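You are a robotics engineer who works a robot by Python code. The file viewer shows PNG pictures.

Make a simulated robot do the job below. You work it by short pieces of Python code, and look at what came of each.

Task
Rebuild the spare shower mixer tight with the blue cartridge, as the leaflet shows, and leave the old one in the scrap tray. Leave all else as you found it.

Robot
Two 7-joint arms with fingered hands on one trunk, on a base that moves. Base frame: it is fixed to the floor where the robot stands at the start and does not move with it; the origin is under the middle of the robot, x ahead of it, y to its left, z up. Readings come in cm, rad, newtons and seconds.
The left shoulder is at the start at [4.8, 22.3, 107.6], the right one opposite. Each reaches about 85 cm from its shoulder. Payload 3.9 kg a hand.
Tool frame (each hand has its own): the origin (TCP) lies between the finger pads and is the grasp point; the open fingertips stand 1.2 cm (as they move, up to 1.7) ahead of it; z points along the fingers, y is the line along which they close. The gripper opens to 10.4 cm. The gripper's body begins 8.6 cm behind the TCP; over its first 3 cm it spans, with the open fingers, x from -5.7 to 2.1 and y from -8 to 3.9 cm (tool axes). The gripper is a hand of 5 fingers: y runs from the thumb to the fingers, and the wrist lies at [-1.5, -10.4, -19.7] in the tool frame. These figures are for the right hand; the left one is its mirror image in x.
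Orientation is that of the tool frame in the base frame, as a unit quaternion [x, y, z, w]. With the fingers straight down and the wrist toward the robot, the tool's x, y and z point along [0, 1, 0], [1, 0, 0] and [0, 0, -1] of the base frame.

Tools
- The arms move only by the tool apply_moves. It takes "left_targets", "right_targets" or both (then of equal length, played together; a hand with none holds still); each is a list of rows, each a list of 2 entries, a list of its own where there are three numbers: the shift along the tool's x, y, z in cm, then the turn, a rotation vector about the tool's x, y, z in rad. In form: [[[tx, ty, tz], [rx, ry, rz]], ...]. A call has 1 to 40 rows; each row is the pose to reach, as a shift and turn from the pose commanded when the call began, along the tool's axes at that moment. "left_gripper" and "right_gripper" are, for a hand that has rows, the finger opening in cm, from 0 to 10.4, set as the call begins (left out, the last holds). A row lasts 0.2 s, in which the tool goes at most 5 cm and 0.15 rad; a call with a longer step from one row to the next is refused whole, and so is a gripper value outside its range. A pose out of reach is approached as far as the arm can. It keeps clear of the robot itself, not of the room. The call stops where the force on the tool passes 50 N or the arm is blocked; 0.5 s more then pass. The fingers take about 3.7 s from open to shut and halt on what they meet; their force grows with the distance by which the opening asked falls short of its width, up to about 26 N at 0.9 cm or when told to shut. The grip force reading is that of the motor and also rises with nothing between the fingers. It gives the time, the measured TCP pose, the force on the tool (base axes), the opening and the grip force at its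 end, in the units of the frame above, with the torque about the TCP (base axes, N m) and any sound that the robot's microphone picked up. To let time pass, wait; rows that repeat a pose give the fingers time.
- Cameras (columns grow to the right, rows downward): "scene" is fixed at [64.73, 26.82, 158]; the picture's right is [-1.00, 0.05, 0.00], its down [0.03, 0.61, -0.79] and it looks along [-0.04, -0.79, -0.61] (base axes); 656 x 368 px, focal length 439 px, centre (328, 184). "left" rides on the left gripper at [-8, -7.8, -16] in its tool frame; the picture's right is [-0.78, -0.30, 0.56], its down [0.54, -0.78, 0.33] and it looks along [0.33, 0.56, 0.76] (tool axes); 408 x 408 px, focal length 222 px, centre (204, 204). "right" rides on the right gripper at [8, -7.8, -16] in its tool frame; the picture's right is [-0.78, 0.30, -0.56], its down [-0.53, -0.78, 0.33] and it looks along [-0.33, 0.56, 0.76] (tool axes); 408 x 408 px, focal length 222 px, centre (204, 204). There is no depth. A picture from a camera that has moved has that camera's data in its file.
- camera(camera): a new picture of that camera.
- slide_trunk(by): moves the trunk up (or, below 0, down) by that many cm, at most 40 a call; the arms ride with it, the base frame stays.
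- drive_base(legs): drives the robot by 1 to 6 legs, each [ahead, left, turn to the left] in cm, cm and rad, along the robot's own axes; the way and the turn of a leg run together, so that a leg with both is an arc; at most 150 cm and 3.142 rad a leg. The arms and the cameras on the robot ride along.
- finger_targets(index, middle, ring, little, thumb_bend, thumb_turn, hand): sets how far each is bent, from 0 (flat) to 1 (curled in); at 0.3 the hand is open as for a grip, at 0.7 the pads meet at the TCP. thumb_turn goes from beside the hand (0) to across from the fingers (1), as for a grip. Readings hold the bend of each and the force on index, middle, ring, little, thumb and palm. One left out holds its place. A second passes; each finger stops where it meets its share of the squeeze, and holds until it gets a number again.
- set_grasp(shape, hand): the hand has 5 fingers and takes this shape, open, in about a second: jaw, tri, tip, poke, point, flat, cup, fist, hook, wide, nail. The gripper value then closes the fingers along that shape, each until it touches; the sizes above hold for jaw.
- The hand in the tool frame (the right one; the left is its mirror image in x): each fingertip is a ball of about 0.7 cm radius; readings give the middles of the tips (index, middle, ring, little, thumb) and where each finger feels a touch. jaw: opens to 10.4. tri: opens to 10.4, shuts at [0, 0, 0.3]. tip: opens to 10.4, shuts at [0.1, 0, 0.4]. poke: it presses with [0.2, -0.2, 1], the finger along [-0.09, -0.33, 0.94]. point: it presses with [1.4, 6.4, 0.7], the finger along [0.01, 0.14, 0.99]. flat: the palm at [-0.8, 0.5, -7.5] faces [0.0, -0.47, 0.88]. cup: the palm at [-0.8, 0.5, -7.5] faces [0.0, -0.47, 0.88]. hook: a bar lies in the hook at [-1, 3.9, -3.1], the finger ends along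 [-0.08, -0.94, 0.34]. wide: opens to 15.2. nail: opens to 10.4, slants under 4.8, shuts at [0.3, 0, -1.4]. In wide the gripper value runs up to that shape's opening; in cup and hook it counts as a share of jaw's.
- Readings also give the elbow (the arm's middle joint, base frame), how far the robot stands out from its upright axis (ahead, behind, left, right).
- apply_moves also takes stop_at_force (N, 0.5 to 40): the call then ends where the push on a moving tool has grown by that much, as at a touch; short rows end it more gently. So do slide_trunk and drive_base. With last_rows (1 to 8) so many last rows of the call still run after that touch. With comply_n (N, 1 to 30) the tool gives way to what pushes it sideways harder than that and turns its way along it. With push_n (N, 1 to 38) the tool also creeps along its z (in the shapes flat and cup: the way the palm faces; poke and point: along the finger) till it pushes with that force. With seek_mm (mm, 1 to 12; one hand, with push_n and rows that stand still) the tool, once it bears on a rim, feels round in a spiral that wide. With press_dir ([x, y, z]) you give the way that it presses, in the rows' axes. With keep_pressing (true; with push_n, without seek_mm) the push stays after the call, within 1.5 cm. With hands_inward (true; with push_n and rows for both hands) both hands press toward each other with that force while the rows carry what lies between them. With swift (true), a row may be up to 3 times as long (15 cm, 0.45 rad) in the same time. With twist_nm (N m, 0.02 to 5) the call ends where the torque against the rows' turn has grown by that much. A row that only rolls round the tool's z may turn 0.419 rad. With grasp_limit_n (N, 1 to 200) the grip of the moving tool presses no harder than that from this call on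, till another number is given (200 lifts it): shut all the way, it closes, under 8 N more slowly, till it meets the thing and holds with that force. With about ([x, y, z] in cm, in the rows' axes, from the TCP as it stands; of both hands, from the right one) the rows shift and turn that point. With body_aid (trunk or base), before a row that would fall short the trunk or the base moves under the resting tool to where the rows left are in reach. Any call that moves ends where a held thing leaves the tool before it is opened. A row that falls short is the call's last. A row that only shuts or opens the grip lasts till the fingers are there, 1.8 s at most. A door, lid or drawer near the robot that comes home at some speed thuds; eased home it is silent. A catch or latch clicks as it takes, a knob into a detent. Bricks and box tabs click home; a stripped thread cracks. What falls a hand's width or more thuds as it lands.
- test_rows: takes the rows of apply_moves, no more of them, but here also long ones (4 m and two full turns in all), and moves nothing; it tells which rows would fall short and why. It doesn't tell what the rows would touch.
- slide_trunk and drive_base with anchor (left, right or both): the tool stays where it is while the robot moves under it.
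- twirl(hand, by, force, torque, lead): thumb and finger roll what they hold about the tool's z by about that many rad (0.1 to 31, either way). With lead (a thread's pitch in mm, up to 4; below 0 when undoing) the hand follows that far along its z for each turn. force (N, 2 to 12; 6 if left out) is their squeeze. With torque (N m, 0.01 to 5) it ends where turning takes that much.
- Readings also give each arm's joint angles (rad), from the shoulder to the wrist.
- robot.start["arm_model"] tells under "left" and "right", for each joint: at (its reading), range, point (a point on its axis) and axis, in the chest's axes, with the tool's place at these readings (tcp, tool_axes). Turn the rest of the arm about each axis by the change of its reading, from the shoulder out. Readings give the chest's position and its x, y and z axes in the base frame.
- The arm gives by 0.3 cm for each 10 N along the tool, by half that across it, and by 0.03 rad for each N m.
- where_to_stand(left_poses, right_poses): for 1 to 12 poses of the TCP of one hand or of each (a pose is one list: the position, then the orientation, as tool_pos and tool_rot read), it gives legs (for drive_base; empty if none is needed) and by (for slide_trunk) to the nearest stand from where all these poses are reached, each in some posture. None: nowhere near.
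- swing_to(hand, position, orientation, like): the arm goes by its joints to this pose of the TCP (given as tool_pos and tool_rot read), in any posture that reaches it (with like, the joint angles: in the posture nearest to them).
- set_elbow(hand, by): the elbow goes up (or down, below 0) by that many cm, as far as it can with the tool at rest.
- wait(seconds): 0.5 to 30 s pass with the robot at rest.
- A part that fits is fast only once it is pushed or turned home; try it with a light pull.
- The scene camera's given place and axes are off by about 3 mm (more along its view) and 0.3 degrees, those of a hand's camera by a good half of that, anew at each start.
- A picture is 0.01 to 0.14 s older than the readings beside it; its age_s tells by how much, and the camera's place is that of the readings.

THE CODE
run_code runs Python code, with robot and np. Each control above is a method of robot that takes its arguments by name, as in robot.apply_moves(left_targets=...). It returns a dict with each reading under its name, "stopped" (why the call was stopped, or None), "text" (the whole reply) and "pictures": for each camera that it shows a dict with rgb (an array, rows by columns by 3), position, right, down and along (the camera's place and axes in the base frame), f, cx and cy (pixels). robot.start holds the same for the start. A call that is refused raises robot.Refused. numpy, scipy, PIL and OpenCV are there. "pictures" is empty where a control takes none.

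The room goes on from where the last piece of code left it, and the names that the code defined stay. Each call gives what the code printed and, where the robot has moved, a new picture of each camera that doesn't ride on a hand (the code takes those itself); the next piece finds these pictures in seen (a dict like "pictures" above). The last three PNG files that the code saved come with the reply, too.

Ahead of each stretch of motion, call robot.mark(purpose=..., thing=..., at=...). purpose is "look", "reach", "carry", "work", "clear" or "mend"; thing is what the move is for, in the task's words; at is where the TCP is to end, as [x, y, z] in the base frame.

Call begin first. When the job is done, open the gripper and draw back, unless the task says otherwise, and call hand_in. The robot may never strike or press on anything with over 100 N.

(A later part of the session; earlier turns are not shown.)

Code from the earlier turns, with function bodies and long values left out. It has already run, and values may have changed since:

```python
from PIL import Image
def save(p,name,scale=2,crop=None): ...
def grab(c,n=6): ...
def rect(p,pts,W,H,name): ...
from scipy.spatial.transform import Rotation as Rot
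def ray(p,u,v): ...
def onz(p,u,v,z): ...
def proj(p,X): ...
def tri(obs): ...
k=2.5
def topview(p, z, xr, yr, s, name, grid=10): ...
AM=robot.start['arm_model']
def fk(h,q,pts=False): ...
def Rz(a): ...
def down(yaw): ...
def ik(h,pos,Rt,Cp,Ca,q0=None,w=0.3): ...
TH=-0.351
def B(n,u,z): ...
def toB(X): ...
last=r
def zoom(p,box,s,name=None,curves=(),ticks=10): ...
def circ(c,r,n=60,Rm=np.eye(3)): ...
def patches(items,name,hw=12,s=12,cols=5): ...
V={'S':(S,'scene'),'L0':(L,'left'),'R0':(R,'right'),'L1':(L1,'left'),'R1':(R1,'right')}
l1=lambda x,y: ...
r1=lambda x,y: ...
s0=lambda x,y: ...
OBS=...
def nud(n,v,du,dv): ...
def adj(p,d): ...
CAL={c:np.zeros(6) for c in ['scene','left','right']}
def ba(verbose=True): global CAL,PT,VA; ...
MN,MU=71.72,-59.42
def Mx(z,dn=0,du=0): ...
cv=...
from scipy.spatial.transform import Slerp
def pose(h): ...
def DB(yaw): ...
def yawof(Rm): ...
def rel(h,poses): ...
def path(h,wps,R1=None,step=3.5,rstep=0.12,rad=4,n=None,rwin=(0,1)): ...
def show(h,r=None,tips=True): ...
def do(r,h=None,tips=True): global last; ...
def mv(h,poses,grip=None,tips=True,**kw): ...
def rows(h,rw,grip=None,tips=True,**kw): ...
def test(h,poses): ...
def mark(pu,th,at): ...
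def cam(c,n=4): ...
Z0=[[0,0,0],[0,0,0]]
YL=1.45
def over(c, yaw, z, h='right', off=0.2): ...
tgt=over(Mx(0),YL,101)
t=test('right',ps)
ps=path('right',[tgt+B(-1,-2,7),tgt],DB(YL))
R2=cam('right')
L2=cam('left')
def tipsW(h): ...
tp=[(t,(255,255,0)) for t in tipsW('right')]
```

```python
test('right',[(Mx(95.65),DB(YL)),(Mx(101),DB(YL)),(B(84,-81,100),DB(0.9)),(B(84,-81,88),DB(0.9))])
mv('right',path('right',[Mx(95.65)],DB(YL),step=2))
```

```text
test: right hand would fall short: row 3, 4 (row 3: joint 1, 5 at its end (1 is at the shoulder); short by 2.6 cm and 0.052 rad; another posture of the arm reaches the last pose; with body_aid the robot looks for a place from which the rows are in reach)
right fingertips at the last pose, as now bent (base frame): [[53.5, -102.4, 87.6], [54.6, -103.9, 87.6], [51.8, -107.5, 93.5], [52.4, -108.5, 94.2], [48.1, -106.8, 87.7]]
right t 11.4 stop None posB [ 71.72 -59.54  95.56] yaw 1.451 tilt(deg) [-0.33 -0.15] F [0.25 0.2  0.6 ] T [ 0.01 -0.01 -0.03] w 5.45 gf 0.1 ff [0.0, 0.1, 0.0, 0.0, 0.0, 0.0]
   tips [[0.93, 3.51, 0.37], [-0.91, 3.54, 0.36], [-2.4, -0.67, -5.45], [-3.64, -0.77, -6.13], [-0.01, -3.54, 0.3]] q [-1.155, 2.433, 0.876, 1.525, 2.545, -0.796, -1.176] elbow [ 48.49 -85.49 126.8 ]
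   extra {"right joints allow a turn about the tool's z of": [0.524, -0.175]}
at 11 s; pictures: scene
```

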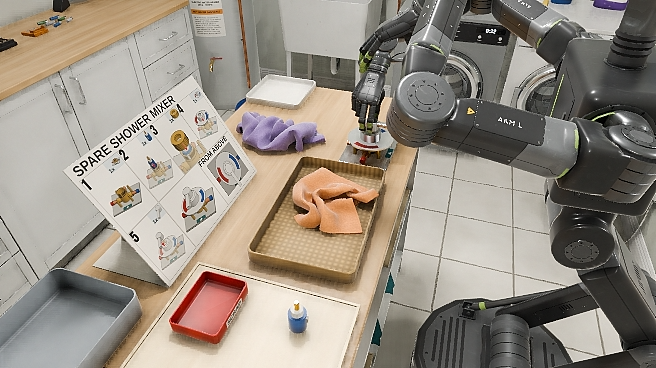

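```python
def chest(): return np.array(last['chest position']),Rot.from_matrix(np.array(last['chest axes']).T).as_matrix()
def iks(h,pos,Rt,n=25,seed=0):
    rg=np.array(AM[h]['range']);rs=np.random.RandomState(seed);out=[]
    for i in range(n):
        q,e,mg,el=ik(h,pos,Rt,*chest(),q0=rs.uniform(rg[:,0],rg[:,1]))
        if e<0.1 and not any(np.abs(q-o[0]).max()<0.3 for o in out): out.append((q,mg,toB(el)))
    return sorted(out,key=lambda o:-o[1])
for nm,p,y in [('mixer',Mx(95.6),YL),('mixer.7',Mx(93),0.7),('lay',B(84,-81,98),0.9),('lay2',B(70,-86,98),0.9)]:
    print(nm)
    for o in iks('right',p,DB(y),14): print('  ',o[0],'%.2f'%o[1],o[2])
```

```text
mixer
   [ 1.52  0.83 -1.54  1.52 -1.14  1.09  2.25] 0.75 [ 47.34 -87.63 116.35]
   [ 1.27  0.79 -1.16  1.52  1.79 -1.27 -0.82] 0.74 [ 47.11 -86.81 111.12]
   [ 2.12 -0.34  2.54  1.52 -1.7  -1.36 -2.38] 0.03 [ 51.78 -55.01 132.27]
   [ 2.13 -0.33  2.55  1.52  1.43  1.35  0.76] 0.01 [ 51.76 -55.28 132.5 ]
mixer.7
   [ 1.18  0.9  -1.19  1.84  1.2  -1.04  0.21] 0.67 [ 44.04 -89.29 109.93]
   [ 0.83  0.71 -0.67  1.84  1.03 -1.34  0.05] 0.67 [ 43.12 -85.31 101.38]
   [ 0.64  0.42 -0.29  1.84  0.8  -1.63 -0.16] 0.38 [ 42.66 -77.61  94.64]
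   [ 1.58  0.93 -1.71  1.84 -1.82  0.79 -2.83] 0.17 [ 45.02 -89.86 117.42]
   [-1.03  2.43  0.67  1.84 -1.6   0.35 -2.72] 0.12 [ 46.91 -85.33 129.37]
lay
   [ 1.54  0.77 -1.43  0.71 -1.12  1.24  2.1 ] 0.68 [ 48.63 -86.26 117.02]
   [ 1.39  0.73 -0.99  0.71  1.67 -1.37 -1.01] 0.64 [ 48.99 -85.41 113.91]
   [1.73 0.11 1.94 0.71 1.84 1.51 1.4 ] 0.49 [ 55.96 -70.42 121.52]
   [ 1.65  0.09  1.72  0.71 -1.07 -1.6  -1.71] 0.41 [ 56.19 -69.88 119.39]
lay2
   [ 1.42  1.3  -1.35  1.39 -1.13  1.17  2.24] 0.76 [ 34.4  -95.88 116.76]
   [ 1.07  1.24 -0.86  1.39  1.85 -1.29 -0.85] 0.72 [ 34.71 -95.4  113.27]
   [ 1.97  0.07  2.07  1.39 -1.54 -1.56 -2.28] 0.45 [ 54.54 -68.87 128.97]
   [2.   0.09 2.12 1.39 1.55 1.51 0.86] 0.44 [ 54.09 -69.49 129.96]
   [-0.7   2.46 -0.21  1.39 -2.7  -0.86 -1.84] 0.10 [ 42.16 -85.74 135.69]
at 11 s; pictures: none, as the robot has not moved
```

```python
Cp1,Ca1=chest()
qa,e,mg,el=ik('right',Mx(104),DB(YL),Cp1,Ca1,q0=last['right_joint angles'],w=0.02);print(qa,e)
for p,y in [(B(72,-88,100),1.2),(B(72,-89,100),0.7),(B(84,-81,100),0.9)]:
    qb,e,mg,el=ik('right',p,DB(y),Cp1,Ca1,q0=[1.07,1.24,-0.86,1.39,1.85,-1.29,-0.85]);print(toB(p),y,qb)
    for t in np.linspace(0,1,7):
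        pp,Rm,PP=fk('right',qa+(qb-qa)*t,True)
        yy,tl=yawof(Ca1@Rm);print('   ',toB(Cp1+Ca1@pp),'%.2f'%yy,np.degrees(tl[:2]),toB(Cp1+Ca1@PP[3]))
```

```text
[-1.07  2.39  1.02  1.51  2.49 -0.99 -1.04] 3.071954833698012e-05
[ 72. -88. 100.] 1.2 [ 1.39  1.1  -1.14  1.03  1.98 -1.53 -1.27]
    [ 71.72 -59.42 104.  ] 1.45 [-0. -0.] [ 46.68 -85.94 128.69]
    [ 72.71 -79.49 110.88] 1.14 [-10.3   -6.65] [ 37.54 -91.09 132.4 ]
    [ 66.97 -94.81 112.87] 0.87 [-11.88  -6.97] [ 29.23 -94.92 130.25]
    [  61.62 -102.01  108.12] 0.74 [-5.87 -5.66] [ 25.02 -97.14 124.09]
    [  61.52 -101.04  101.17] 0.78 [ 2.22 -3.89] [ 26.4  -97.56 117.38]
    [ 66.11 -94.91  97.63] 0.96 [ 5.76 -1.29] [ 32.39 -96.21 113.78]
    [ 72. -88. 100.] 1.20 [-0. -0.] [ 40.03 -93.24 115.54]
[ 72. -89. 100.] 0.7 [ 1.16  1.24 -0.9   1.32  1.78 -1.27 -0.71]
    [ 71.72 -59.42 104.  ] 1.45 [-0. -0.] [ 46.68 -85.94 128.69]
    [ 72.93 -76.78 109.95] 1.12 [-10.16  -5.62] [ 38.48 -90.59 132.38]
    [ 68.87 -90.74 112.59] 0.81 [-13.08  -5.77] [ 30.62 -94.22 131.24]
    [ 64.26 -98.69 109.95] 0.61 [-9.35 -4.3 ] [ 25.66 -96.61 126.37]
    [ 63.22 -99.96 104.43] 0.53 [-2.78 -2.77] [ 25.08 -97.6  120.13]
    [ 66.47 -95.83 100.17] 0.58 [ 1.72 -1.08] [ 28.81 -97.16 115.31]
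    [ 72. -89. 100.] 0.70 [-0. -0.] [ 35.23 -95.34 114.15]
[ 84. -81. 100.] 0.9 [ 1.44  0.73 -1.02  0.71  1.69 -1.39 -0.99]
    [ 71.72 -59.42 104.  ] 1.45 [-0. -0.] [ 46.68 -85.94 128.69]
    [ 73.91 -83.17 112.01] 1.00 [-9.53 -8.89] [ 36.38 -92.23 131.28]
    [  67.42 -100.86  112.27] 0.64 [-9.4  -9.75] [ 28.02 -96.27 126.77]
    [  63.15 -107.27  103.69] 0.45 [-0.62 -8.2 ] [ 25.76 -97.62 118.29]
    [  66.88 -102.6    94.56] 0.47 [ 9.3  -5.09] [ 30.65 -96.11 110.97]
    [ 75.68 -91.74  92.7 ] 0.66 [11.23 -0.56] [ 40.07 -91.92 109.34]
    [ 84. -81. 100.] 0.90 [-0. -0.] [ 49.1  -85.49 115.06]
at 11 s; pictures: none, as the robot has not moved
```

```python
rows('right',[Z0],grip=0)
G_lever=pose('right');G_lever_tips=last['right_fingertips']
R3=cam('right');L3=cam('left')
mark('work','mixer lever',Mx(104))
p0,R0=pose('right')
mv('right',[(p0+[0,0,z],R0) for z in [0.2,0.4,0.6,0.8,1.0]],stop_at_force=25)
R4=cam('right');L4=cam('left')
Image.fromarray(np.hstack([zoom(R3,(90,160,260,330),4.5,None,cv),zoom(R4,(90,160,260,330),4.5,None,cv)])).save('a.png')
Image.fromarray(np.hstack([zoom(L3,(268,140,408,280),5,None,cv),zoom(L4,(268,140,408,280),5,None,cv)])).save('b.png')
```

```text
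right t 13.4 stop None posB [ 71.75 -59.53  95.54] yaw 1.445 tilt(deg) [-0.21 -0.14] F [ 0.26  0.74 -0.2 ] T [ 0.03 -0.01  0.  ] w 2.8 gf 17.7 ff [9.7, 8.7, 0.0, 0.0, 17.2, 0.0]
   tips [[0.96, 2.2, 0.45], [-0.92, 2.0, 0.39], [-2.48, -0.71, -6.09], [-3.59, -0.76, -6.73], [-0.01, -2.4, 0.26]] q [-1.157, 2.433, 0.878, 1.524, 2.546, -0.796, -1.176] elbow [ 48.49 -85.49 126.8 ]
   extra {'left_mean force': [0.26, -0.2, 0.21], 'right_mean force': [0.22, 0.44, -0.21], 'right_touch': [[0.76, 1.72, 0.33], [-0.75, 1.61, 0.36], None, None, [0.0, -1.93, 0.36]], "right joints allow a turn about the tool's z of": [0.524, -0.175]}
right t 14.7 stop None posB [ 71.8  -59.45  96.43] yaw 1.449 tilt(deg) [-0.35  0.07] F [-0.68 -0.46 -1.7 ] T [0.03 0.01 0.  ] w 2.61 gf 25.8 ff [12.6, 12.5, 0.1, 0.0, 24.9, 0.0]
   tips [[0.87, 2.13, 0.41], [-0.92, 2.03, 0.41], [-2.67, -0.46, -6.58], [-3.73, -0.57, -7.13], [-0.01, -2.28, 0.32]] q [-1.14, 2.435, 0.881, 1.522, 2.548, -0.815, -1.166] elbow [ 47.77 -84.82 127.34]
   extra {'right_touch': [[0.72, 1.82, 0.43], [-0.82, 1.59, 0.41], None, None, [0.06, -1.84, 0.41]], "right joints allow a turn about the tool's z of": [0.524, -0.349], 'heard': 'pop'}
at 15 s; pictures: scene, a.png, b.png
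```

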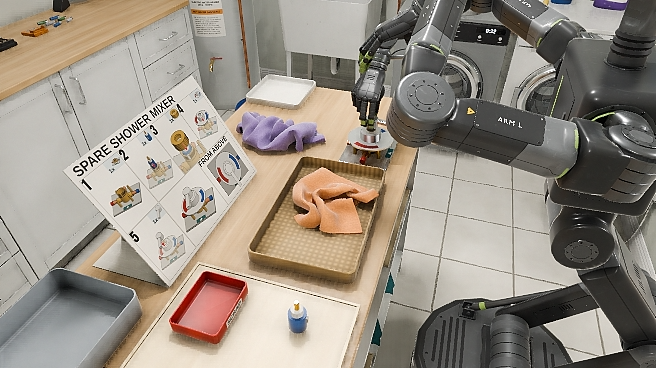

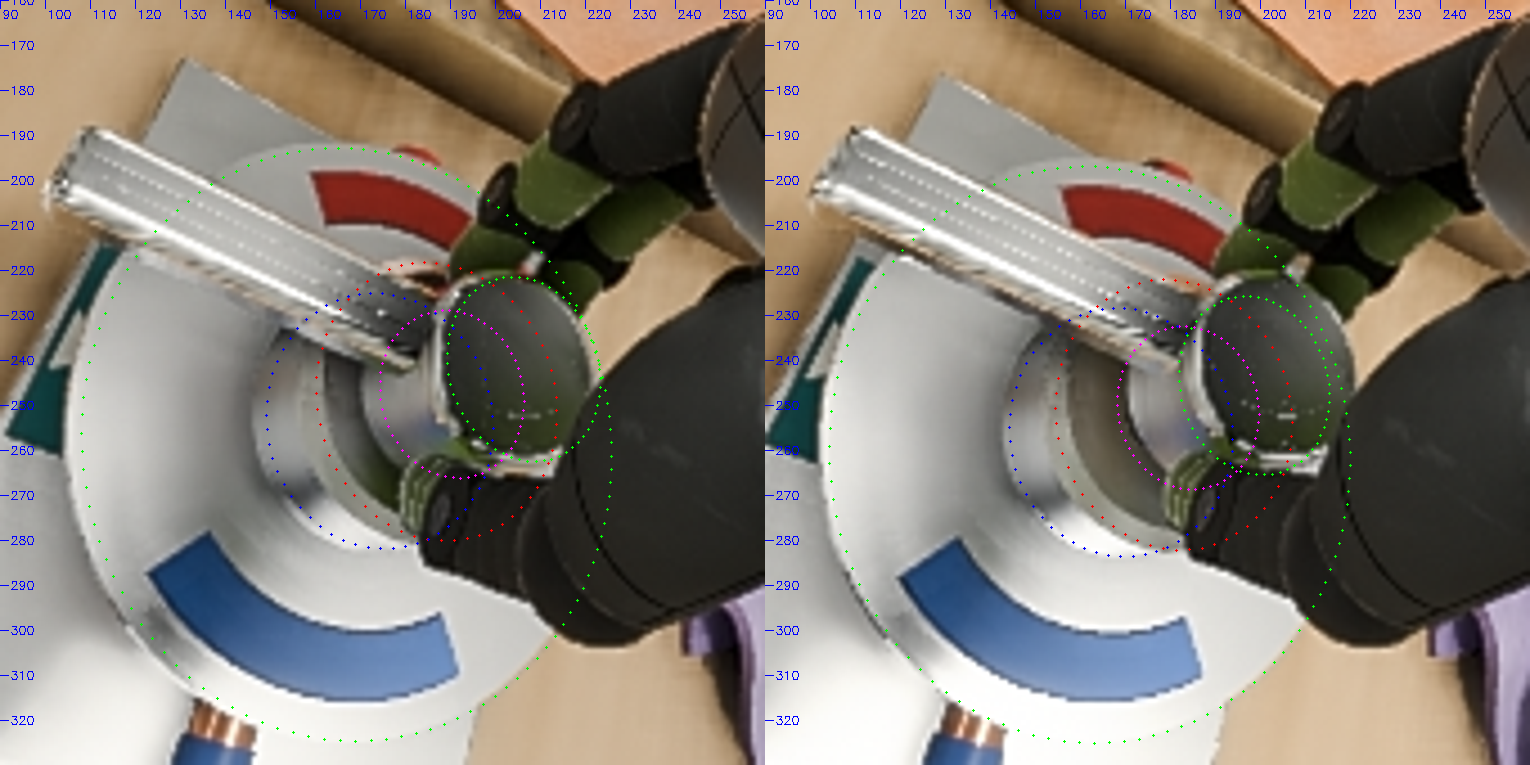

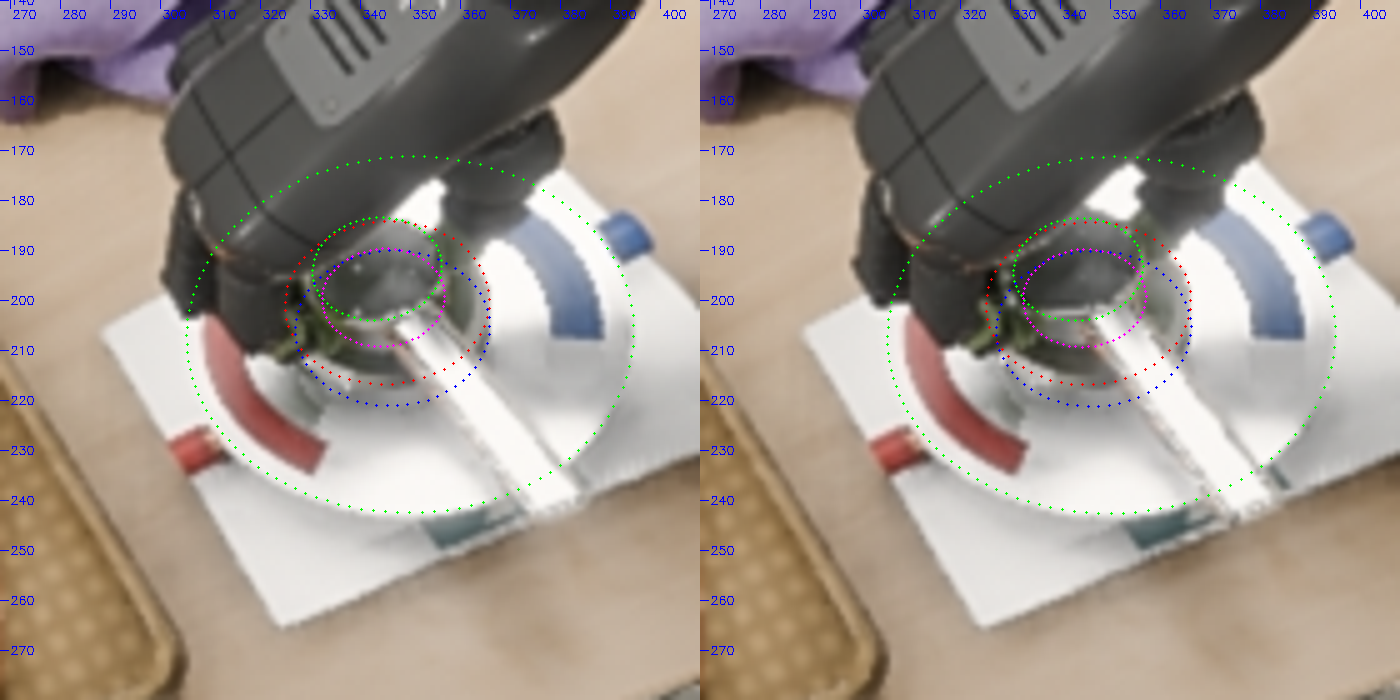

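```python
LEV=B(71,-88,0);YLL=1.1
mark('carry','mixer lever',LEV+[0,0,88])
p0,R0=pose('right')
mv('right',[(p0+[0,0,z],R0) for z in [0.5,1.2,2.2,3.6,5.2,6.5,7]])
R5=cam('right');L5=cam('left');S5=cam('scene')
def quat(Rm): return [float(x) for x in Rot.from_matrix(Rm).as_quat()]
def fl(p): return [float(x) for x in p]
try:
    do(robot.swing_to(hand='right',position=fl(LEV+[0,0,97]),orientation=quat(DB(YLL)),like=[1.2,1.1,-1.0,1.1,1.85,-1.4,-1.1]),'right')
except robot.Refused as e: print('refused',e)
R6=cam('right');L6=cam('left');S6=cam('scene')
zoom(R5,(70,160,260,350),5,'a.png',cv[2:])
zoom(R6,(0,0,408,408),2.5,'b.png',ticks=0)
Image.fromarray(np.hstack([zoom(L6,(298,155,398,255),7,None),zoom(S6,(335,100,405,170),10,None)])).save('c.png')
```

```text
right t 16.4 stop None posB [ 71.76 -59.52 103.59] yaw 1.449 tilt(deg) [-0.34 -0.04] F [-0.51 -0.93 -1.7 ] T [ 0.04 -0.02 -0.04] w 2.61 gf 25.9 ff [12.7, 13.0, 0.0, 0.1, 24.9, 0.0]
   tips [[0.87, 2.13, 0.41], [-0.92, 2.03, 0.41], [-2.67, -0.46, -6.58], [-3.73, -0.57, -7.13], [-0.01, -2.28, 0.32]] q [-1.014, 2.428, 0.915, 1.51, 2.566, -0.944, -1.093] elbow [ 46.54 -84.85 130.42]
   extra {'right_touch': [[0.7, 1.81, 0.37], [-0.79, 1.58, 0.31], None, None, [0.12, -1.86, 0.37]], "right joints allow a turn about the tool's z of": [0.698, -0.524]}
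refused it found no way there; nothing moved
at 16 s; pictures: scene, a.png, b.png, c.png
```

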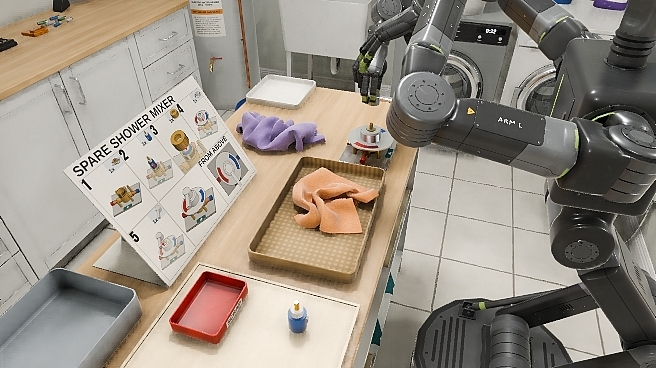

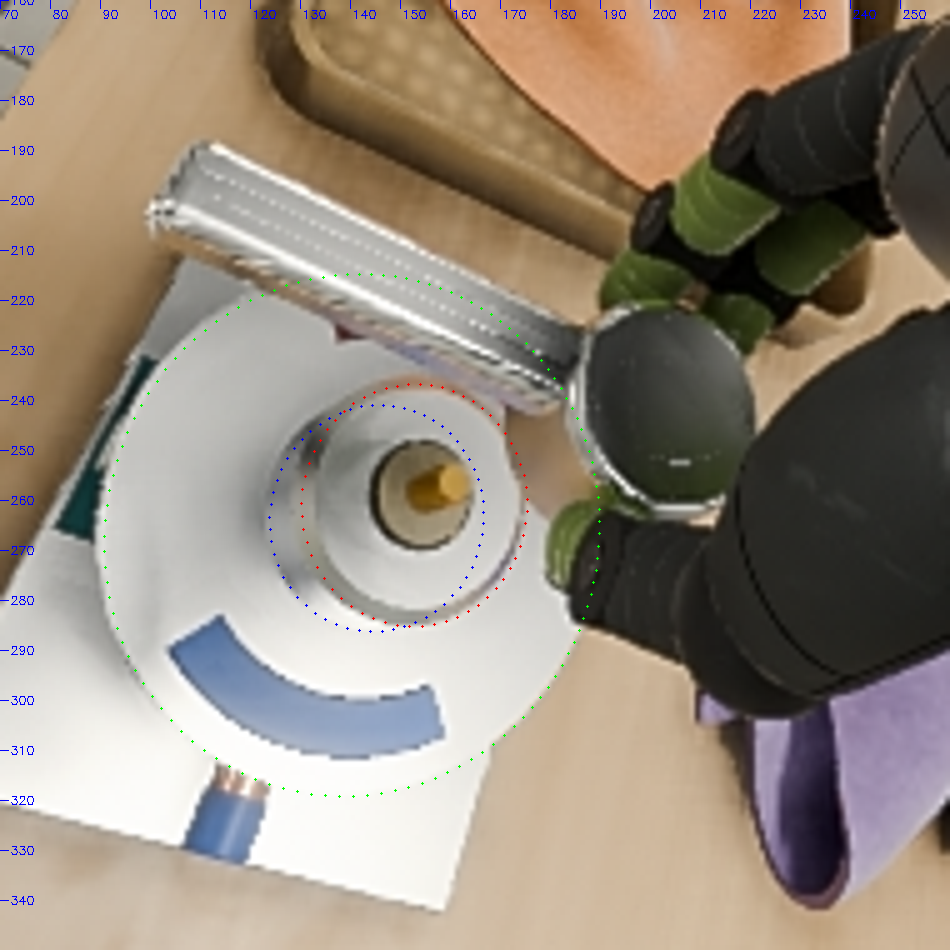

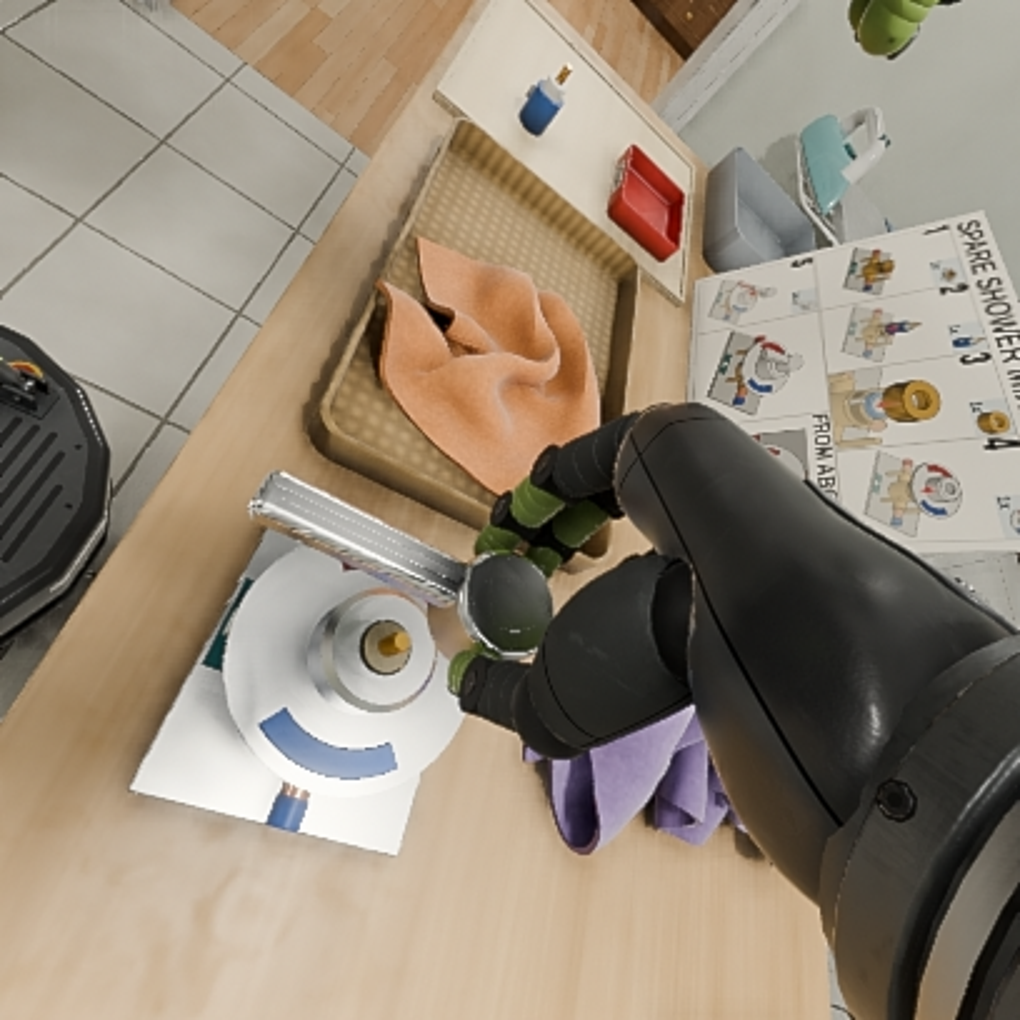

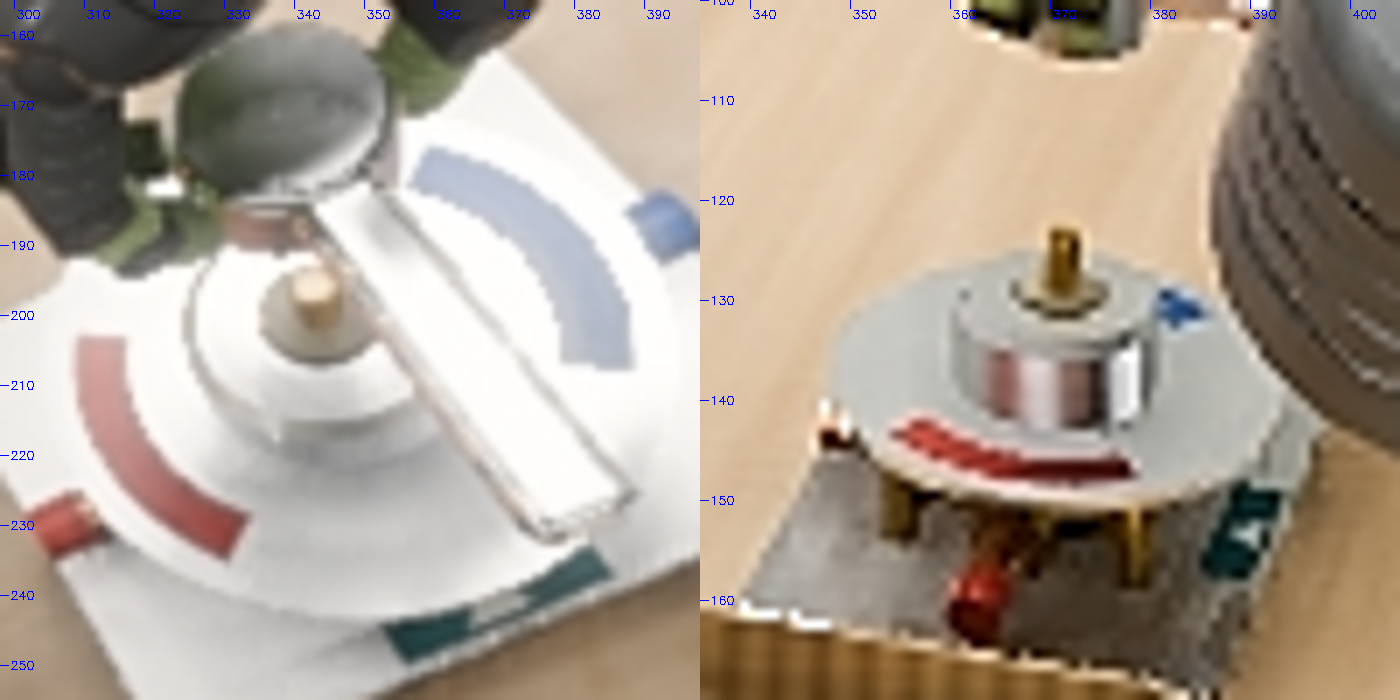

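```python
Cp1,Ca1=chest();qa=np.array(last['right_joint angles'])
def swingcheck(h,qa,qb):
    Pp=[];T=[]
    for t in np.linspace(0,1,21):
        pp,Rm=fk(h,qa+(qb-qa)*t);Pp.append(Cp1+Ca1@pp);T.append(np.degrees(np.arccos(min(1,-(Ca1@Rm)[2,2]))))
    Pp=np.array(Pp);d=Pp[-1]-Pp[0];tt=np.clip((Pp-Pp[0])@d/(d@d),0,1)
    return np.linalg.norm(Pp-Pp[0]-tt[:,None]*d,axis=1).max(),Pp[:,2].min(),max(T)
for p,y in [(B(70,-88,100),0.7),(B(69,-88,103),0.6),(B(68,-89,106),0.5)]:
    qb,e,mg,el=ik('right',p,DB(y),Cp1,Ca1,q0=[1.07,1.24,-0.86,1.39,1.85,-1.29,-0.85]);print(toB(p),y,qb,swingcheck('right',qa,qb))
    try:
        do(robot.swing_to(hand='right',position=fl(p),orientation=quat(DB(y)),like=fl(qb)),'right');break
    except robot.Refused as e: print('refused',e)
R6=cam('right');L6=cam('left');S6=cam('scene')
zoom(R6,(0,0,408,408),2.5,'b.png',ticks=0)
```

```text
[ 70. -88. 100.] 0.7 [ 1.07  1.3  -0.84  1.44  1.79 -1.24 -0.66] (np.float64(14.371350590415826), np.float64(99.85934634557468), np.float64(13.994859110263866))
refused it found no way there; nothing moved
[ 69. -88. 103.] 0.6 [ 1.16  1.36 -0.9   1.52  1.77 -1.23 -0.5 ] (np.float64(12.51955761216934), np.float64(102.73203030749563), np.float64(14.080115702231444))
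right t 21.0 stop None posB [ 69.13 -87.97 102.9 ] yaw 0.596 tilt(deg) [0.14 0.07] F [ 0.83 -1.4  -1.  ] T [0.   0.   0.03] w 2.53 gf 26.4 ff [12.9, 12.4, 0.0, 0.0, 24.3, 0.0]
   tips [[0.87, 2.13, 0.41], [-0.92, 2.03, 0.41], [-2.67, -0.46, -6.58], [-3.73, -0.57, -7.13], [-0.01, -2.28, 0.32]] q [1.126, 1.356, -0.848, 1.534, 1.752, -1.241, -0.482] elbow [ 31.9  -96.97 115.89]
   extra {'right_touch': [[0.68, 1.85, 0.31], [-0.77, 1.56, 0.38], None, None, [0.01, -1.92, 0.32]]}
at 21 s; pictures: scene, b.png
```

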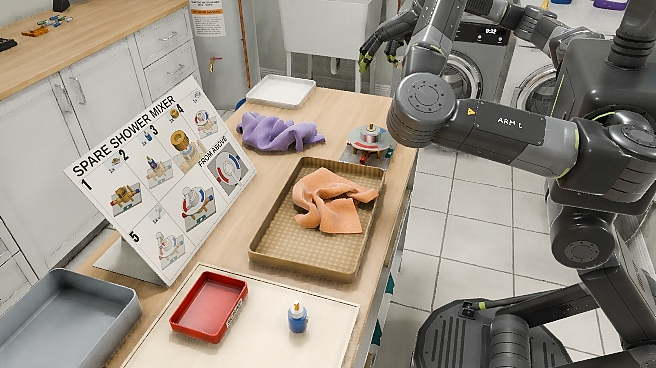

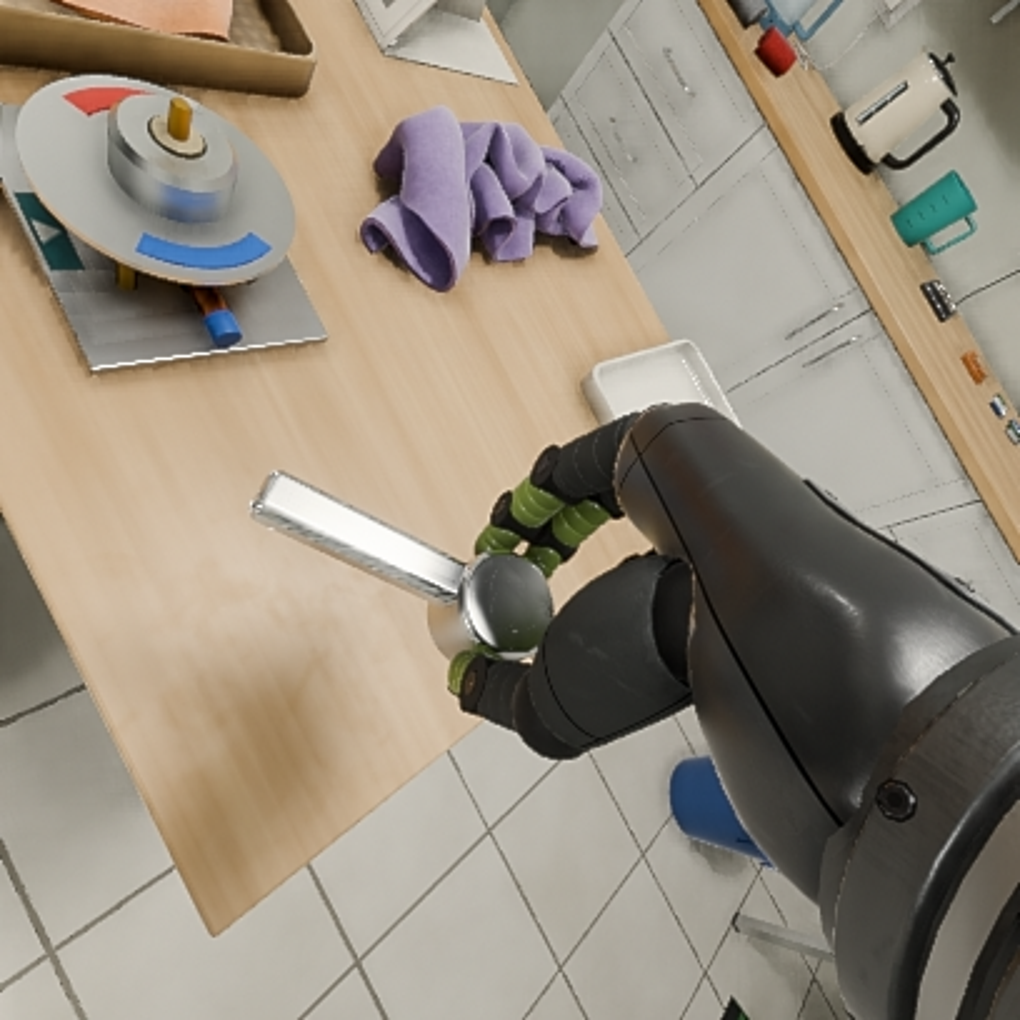

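```python
LEV=B(68.5,-88,0);YLL=0.6
mark('carry','mixer lever',LEV+[0,0,87.9])
mv('right',path('right',[LEV+[0,0,88.9]],DB(YLL),step=3.5))
p0,R0=pose('right')
mv('right',[(p0-[0,0,0.2*i],R0) for i in range(1,10)],stop_at_force=3)
R7=cam('right')
zoom(R7,(80,160,260,320),5,'a.png')
V['R5']=(R5['raw'],'right');V['R6']=(R6['raw'],'right');V['L6']=(L6['raw'],'left');V['S6']=(S6['raw'],'scene')
zoom(R6,(0,20,140,155),8,'b.png');zoom(L6,(280,150,408,275),8,'c.png')
```

```text
right t 22.5 stop None posB [ 68.42 -88.11  89.15] yaw 0.604 tilt(deg) [-0.25 -0.04] F [-0.27 -0.42 -0.6 ] T [-0.07  0.01  0.02] w 2.46 gf 26.0 ff [13.6, 12.5, 0.1, 0.1, 25.1, 0.0]
   tips [[0.73, 2.13, 0.42], [-0.92, 2.03, 0.41], [-2.67, -0.46, -6.58], [-3.73, -0.57, -7.13], [-0.08, -2.3, 0.29]] q [0.831, 1.356, -0.934, 1.522, 1.787, -0.885, -0.634] elbow [ 30.47 -96.59 113.37]
   extra {'right_touch': [[0.72, 1.78, 0.43], [-0.83, 1.63, 0.36], None, None, [0.03, -1.81, 0.33]], "right joints allow a turn about the tool's z of": [3.316, -2.269]}
right t 24.9 stop stopped in row 9 (right hand): the force on the tool changed by as much as was asked; the commanded pose now lies on the row's line, as far along as the tool got posB [ 68.37 -88.06  87.6 ] yaw 0.604 tilt(deg) [-0.25 -0.04] F [0.29 0.96 0.3 ] T [0.01 0.   0.  ] w 2.49 gf 25.9 ff [14.3, 11.9, 0.0, 0.1, 25.2, 0.0]
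   tips [[0.73, 2.13, 0.42], [-0.92, 2.03, 0.41], [-2.67, -0.46, -6.58], [-3.73, -0.57, -7.13], [-0.02, -2.32, 0.2]] q [0.803, 1.344, -0.939, 1.506, 1.792, -0.855, -0.654] elbow [ 30.64 -96.68 112.83]
   extra {'right_touch': [[0.72, 1.76, 0.38], [-0.83, 1.6, 0.37], None, None, [0.04, -1.77, 0.23]], "right joints allow a turn about the tool's z of": [3.316, -2.269], 'stopped in row 9 (right hand)': "the force on the tool changed by as much as was asked; the commanded pose now lies on the row's line, as far along as the tool got"}
at 25 s; pictures: scene, a.png, b.png, c.png
```

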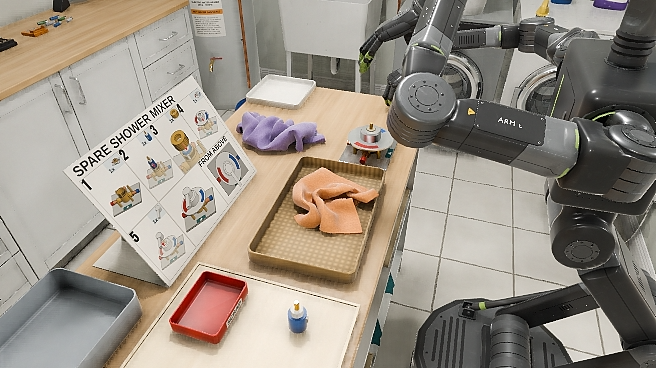

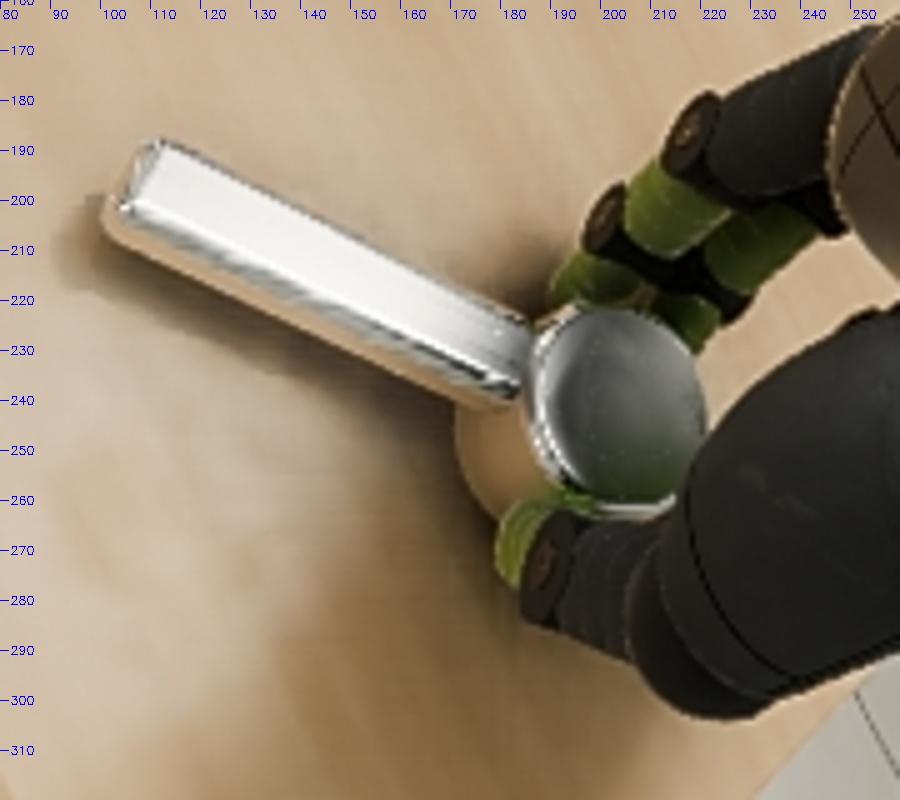

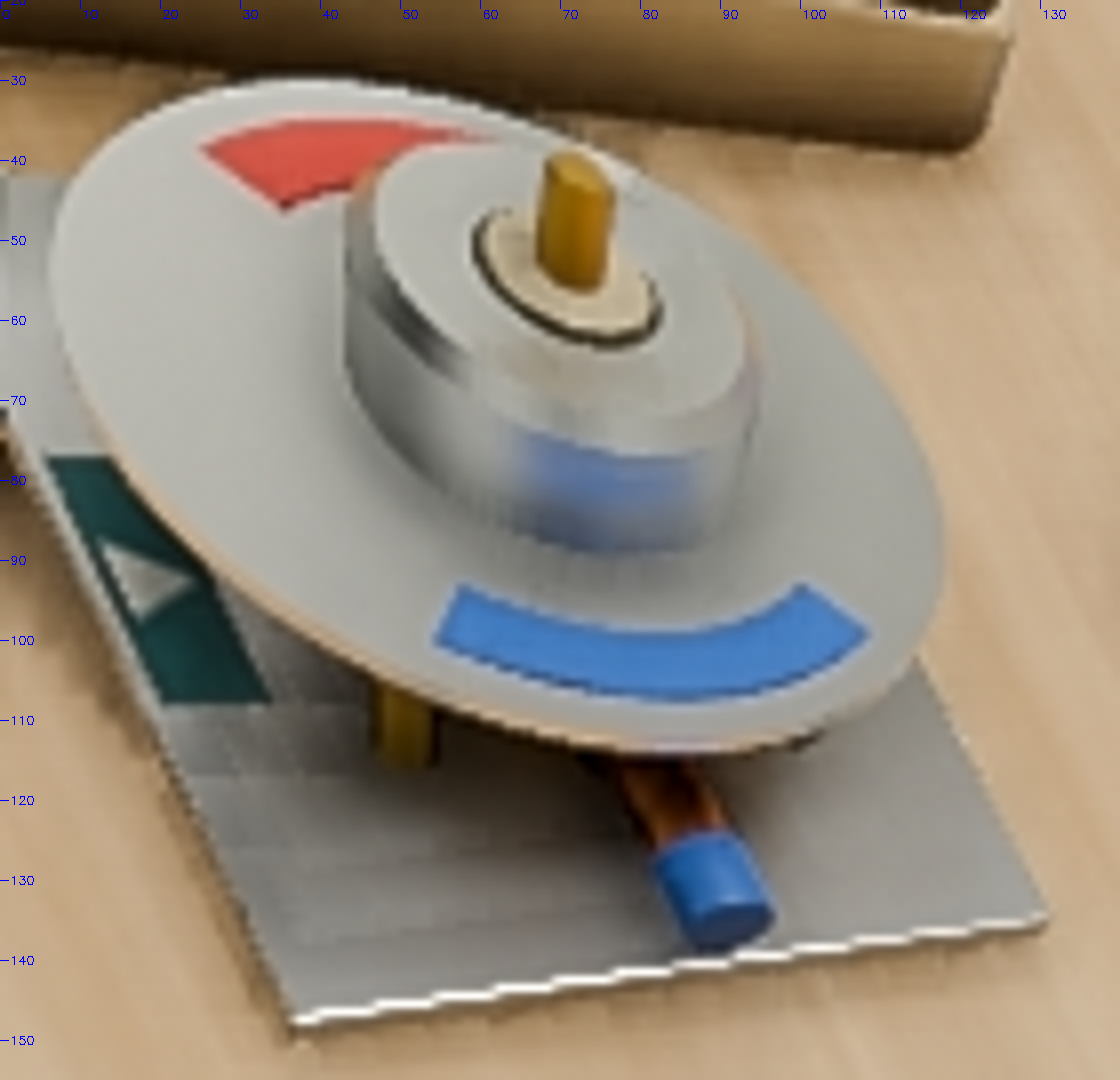

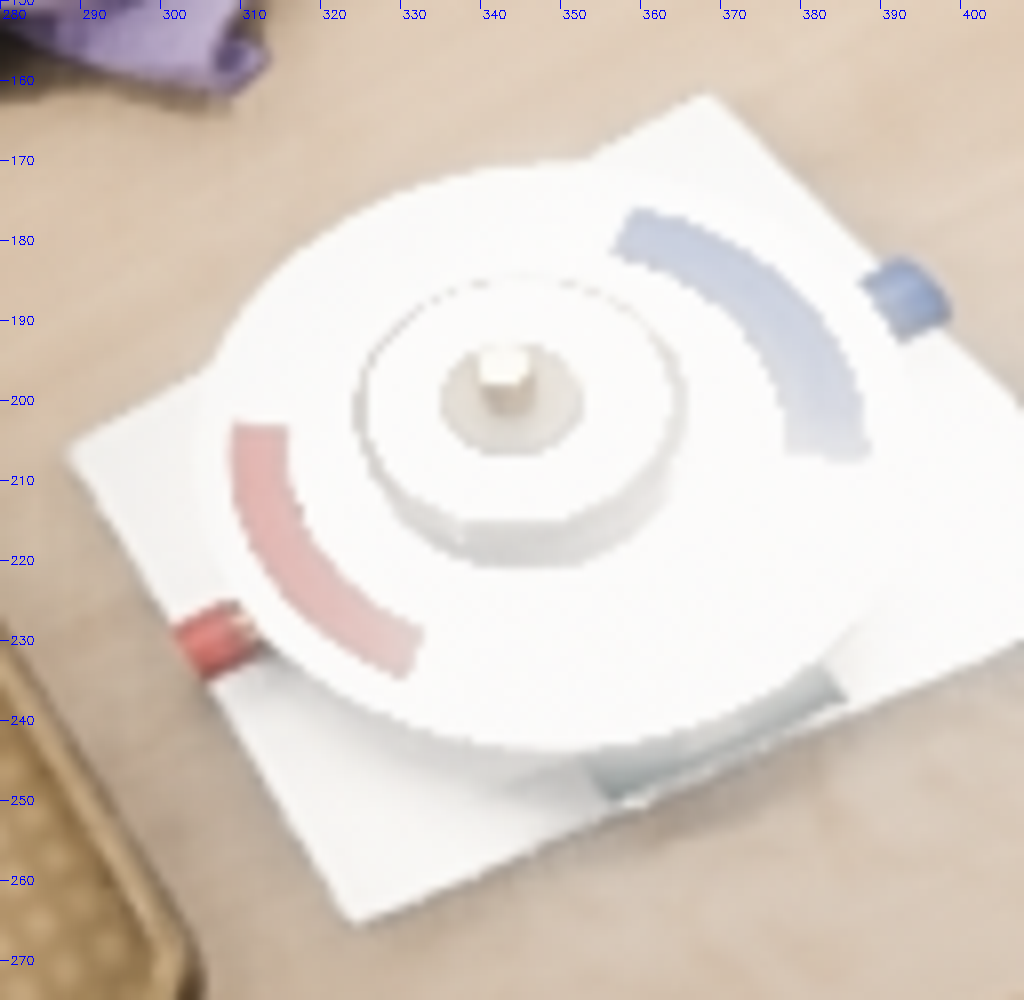

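```python
r5=lambda x,y:(70+x/5,160+y/5)
r6=lambda x,y:(x/8,20+y/8)
for n,uv in {'blue_on':(168,648),'blue_in':(221,615),'blue_if':(433,685),'blue_of':(446,737),'pfr':(444,912)}.items(): OBS[n]['R5']=r5(*uv)
OBS['pnr']['R5']=(131/k,790/k);OBS['stem']['R5']=(568/k,67/k)
for n,uv in {'blue_on':(432,641),'blue_in':(459,584),'blue_if':(803,583),'blue_of':(871,632),'red_on':(200,149),'red_in':(283,209),'pnr':(291,1018),'pfr':(1047,914)}.items(): OBS[n]['R6']=r6(*uv)
OBS['ostem']={'R5':r5(453,482),'R6':r6(578,175),'L6':l1(505,366),'S6':(335+36.5,100+23.5)}
for n,uv in {'blue_on':(871,459),'blue_in':(784,453),'blue_if':(611,253),'blue_of':(634,205),'red_on':(404,679),'red_in':(425,631),'red_of':(231,422),'pfl':(67,451),'pfr':(707,92)}.items(): OBS[n]['L6']=l1(*uv)
ba()
PL_lever=pose('right')
mark('clear','mixer lever',LEV+[0,0,95])
rows('right',[Z0],grip=5.0)
R8=cam('right')
zoom(R8,(80,160,260,320),5,'a.png')
```

```text
scene [ 0.55 -0.13 -0.11] [-0.15 -0.05 -0.05]
left [ 0.06 -0.04  0.02] [-0.02  0.1  -0.13]
right [-0.04  0.06 -0.04] [-0.11 -0.15 -0.04]
L0 [-0.01 -0.    0.01] [-0.05 -0.07 -0.03]
R0 [ 0.01 -0.    0.  ] [-0.01  0.04  0.  ]
L1 [ 0.01 -0.01 -0.01] [ 0.04  0.09 -0.03]
R1 [-0.02 -0.   -0.  ] [ 0.02 -0.1  -0.04]
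R5 [ 0.    0.01 -0.01] [-0.07  0.02  0.07]
R6 [-0. -0.  0.] [ 0.02 -0.01 -0.03]
L6 [ 0.    0.01 -0.  ] [0.01 0.01 0.03]
stem [70.81  2.75 93.9 ] {'S': 0.1, 'L0': 0.2, 'R0': 0.2, 'L1': 0.4, 'R5': 0.4}
bnr [60.78 -5.07 87.08] {'S': 0.6, 'L0': 0.3, 'R0': 0.1, 'L1': 0.2}
bfr [96.58 -5.33 87.24] {'S': 0.4, 'L0': 0.3}
leafbl [99.1   2.01 86.65] {'S': 0.1, 'L0': 0.1, 'R0': 0.1}
leafbr [ 98.9  -39.94  86.52] {'S': 0.2, 'L1': 0.4, 'R1': 0.5}
leaftr [113.87 -40.15 112.65] {'S': 0.4, 'L1': 0.3, 'R0': 0.1}
leaftl [114.1    1.88 112.59] {'S': 0.2, 'L1': 0.4}
bench [ 58.58 -95.37  86.18] {'S': 0.0, 'R1': 0.0}
pnr [ 64.56 -67.6   86.76] {'S': 0.4, 'R1': 0.5, 'R5': 0.4, 'R6': 0.3}
red_of [ 75.4  -54.84  90.99] {'L1': 0.3, 'R1': 0.4, 'S': 0.2, 'L6': 0.2}
red_in [ 69.07 -55.56  90.96] {'L1': 0.5, 'R1': 0.3, 'R6': 0.3, 'L6': 0.3}
red_on [ 68.29 -54.63  91.1 ] {'L1': 0.2, 'R1': 0.3, 'S': 0.4, 'R6': 0.2, 'L6': 0.0}
blue_of [ 75.1  -64.12  91.13] {'L1': 0.3, 'R1': 0.7, 'R5': 0.1, 'R6': 0.5, 'L6': 0.4}
blue_if [ 74.31 -63.1   91.21] {'L1': 0.3, 'R1': 0.5, 'R5': 0.1, 'R6': 0.3, 'L6': 0.1}
blue_in [ 68.8  -62.94  91.11] {'L1': 0.3, 'R1': 0.2, 'R5': 0.2, 'R6': 0.5, 'L6': 0.6}
blue_on [ 67.97 -63.97  91.15] {'L1': 0.3, 'R1': 0.2, 'R5': 0.4, 'R6': 0.5, 'L6': 0.4}
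pfl [ 78.64 -51.14  86.97] {'L1': 0.3, 'R1': 0.1, 'L6': 0.2}
pfr [ 78.29 -67.94  86.86] {'L1': 0.4, 'R1': 0.7, 'R5': 0.2, 'R6': 0.3, 'L6': 0.1}
hub [ 71.58 -59.4   96.64] {'L1': 0.3, 'R1': 0.3, 'S': 0.3}
ostem [ 71.63 -59.4   95.65] {'R5': 0.1, 'R6': 0.0, 'L6': 0.1, 'S6': 0.0}
right t 26.7 stop None posB [ 68.47 -87.92  87.59] yaw 0.604 tilt(deg) [-0.25 -0.04] F [-0.99  1.24 -0.3 ] T [ 0.03 -0.01  0.01] w 4.9 gf 0.1 ff [0.0, 0.1, 0.1, 0.0, 0.0, 0.0]
   tips [[0.94, 3.22, 0.38], [-0.91, 3.1, 0.46], [-2.54, -0.72, -5.62], [-3.69, -0.7, -6.36], [0.02, -3.26, 0.26]] q [0.803, 1.342, -0.941, 1.508, 1.787, -0.853, -0.651] elbow [ 31.01 -96.44 112.96]
   extra {'left_mean force': [0.09, 0.07, -0.1], 'right_mean force': [0.04, -0.12, 0.32], "right joints allow a turn about the tool's z of": [3.316, -2.269]}
at 27 s; pictures: scene, a.png
```

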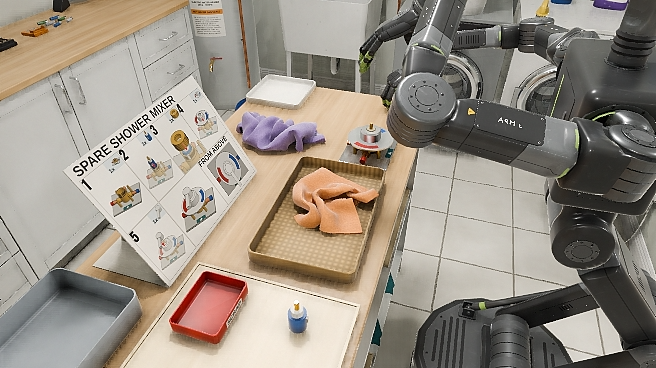

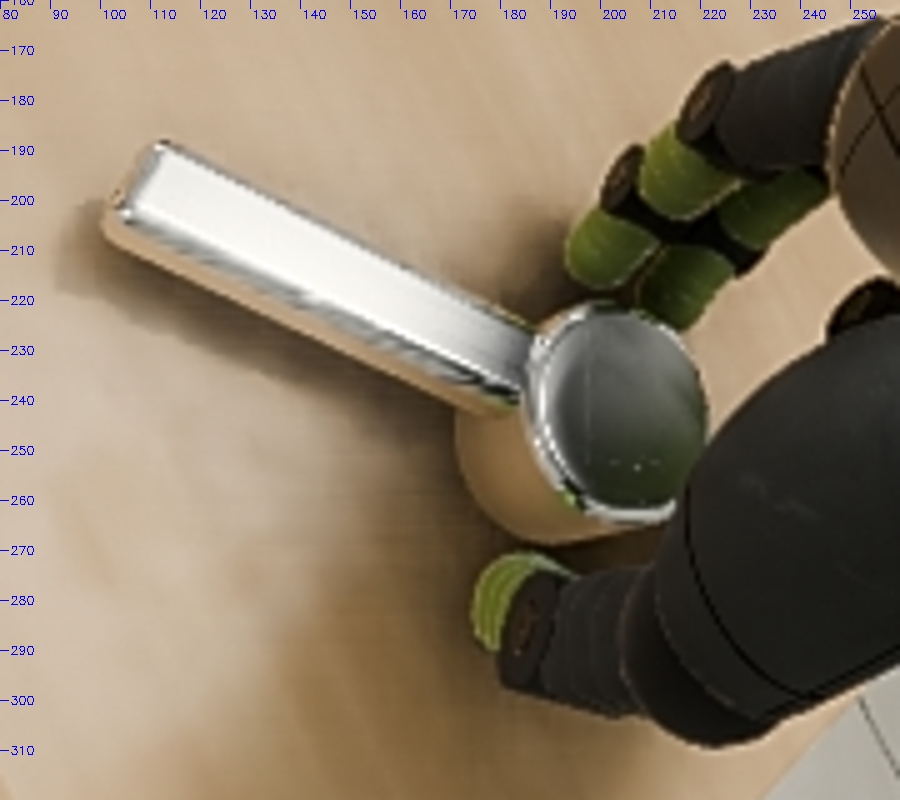

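```python
MN,MU=71.62,-59.40;MY=-0.027
YT=0.7
mark('reach','mixer trim plate',Mx(92.65))
ps=path('right',[LEV+[0,0,100],Mx(101),Mx(92.65)],DB(YT),step=4,rad=5)
test('right',ps)
mv('right',ps,grip=8.0)
R9=cam('right');L9=cam('left')
cvT=[(circ(Mx(93.4),2.9),(255,0,0)),(circ(Mx(91.1),2.9),(0,0,255)),circ(Mx(91.1),6.6,120),(Mx(95.65),(255,0,255))]
tp=[(t,(255,255,0)) for t in tipsW('right')]
zoom(R9,(100,150,290,340),5,'a.png',cvT+tp);zoom(L9,(258,120,408,280),6,'b.png',cvT+tp)
```

```text
test: every row is in reach
right fingertips at the last pose, as now bent (base frame): [[49.4, -78.6, 92.3], [50.0, -80.3, 92.3], [46.9, -83.1, 98.3], [47.3, -84.2, 99.0], [43.6, -81.6, 92.4]]
right t 30.1 stop None posB [ 71.56 -59.57  92.75] yaw 0.704 tilt(deg) [0.28 0.16] F [-0.2   0.25  0.  ] T [-0.02  0.    0.02] w 8.17 gf 0.0 ff [0.0, 0.0, 0.0, 0.0, 0.1, 0.1]
   tips [[0.91, 4.75, 0.4], [-0.9, 4.7, 0.42], [-2.5, -0.71, -5.53], [-3.75, -0.83, -6.21], [0.07, -4.78, 0.23]] q [1.061, 0.864, -1.042, 1.847, 1.161, -1.114, 0.173] elbow [ 43.45 -88.78 107.73]
   extra {"right joints allow a turn about the tool's z of": [2.793, -2.967]}
at 30 s; pictures: scene, a.png, b.png
```

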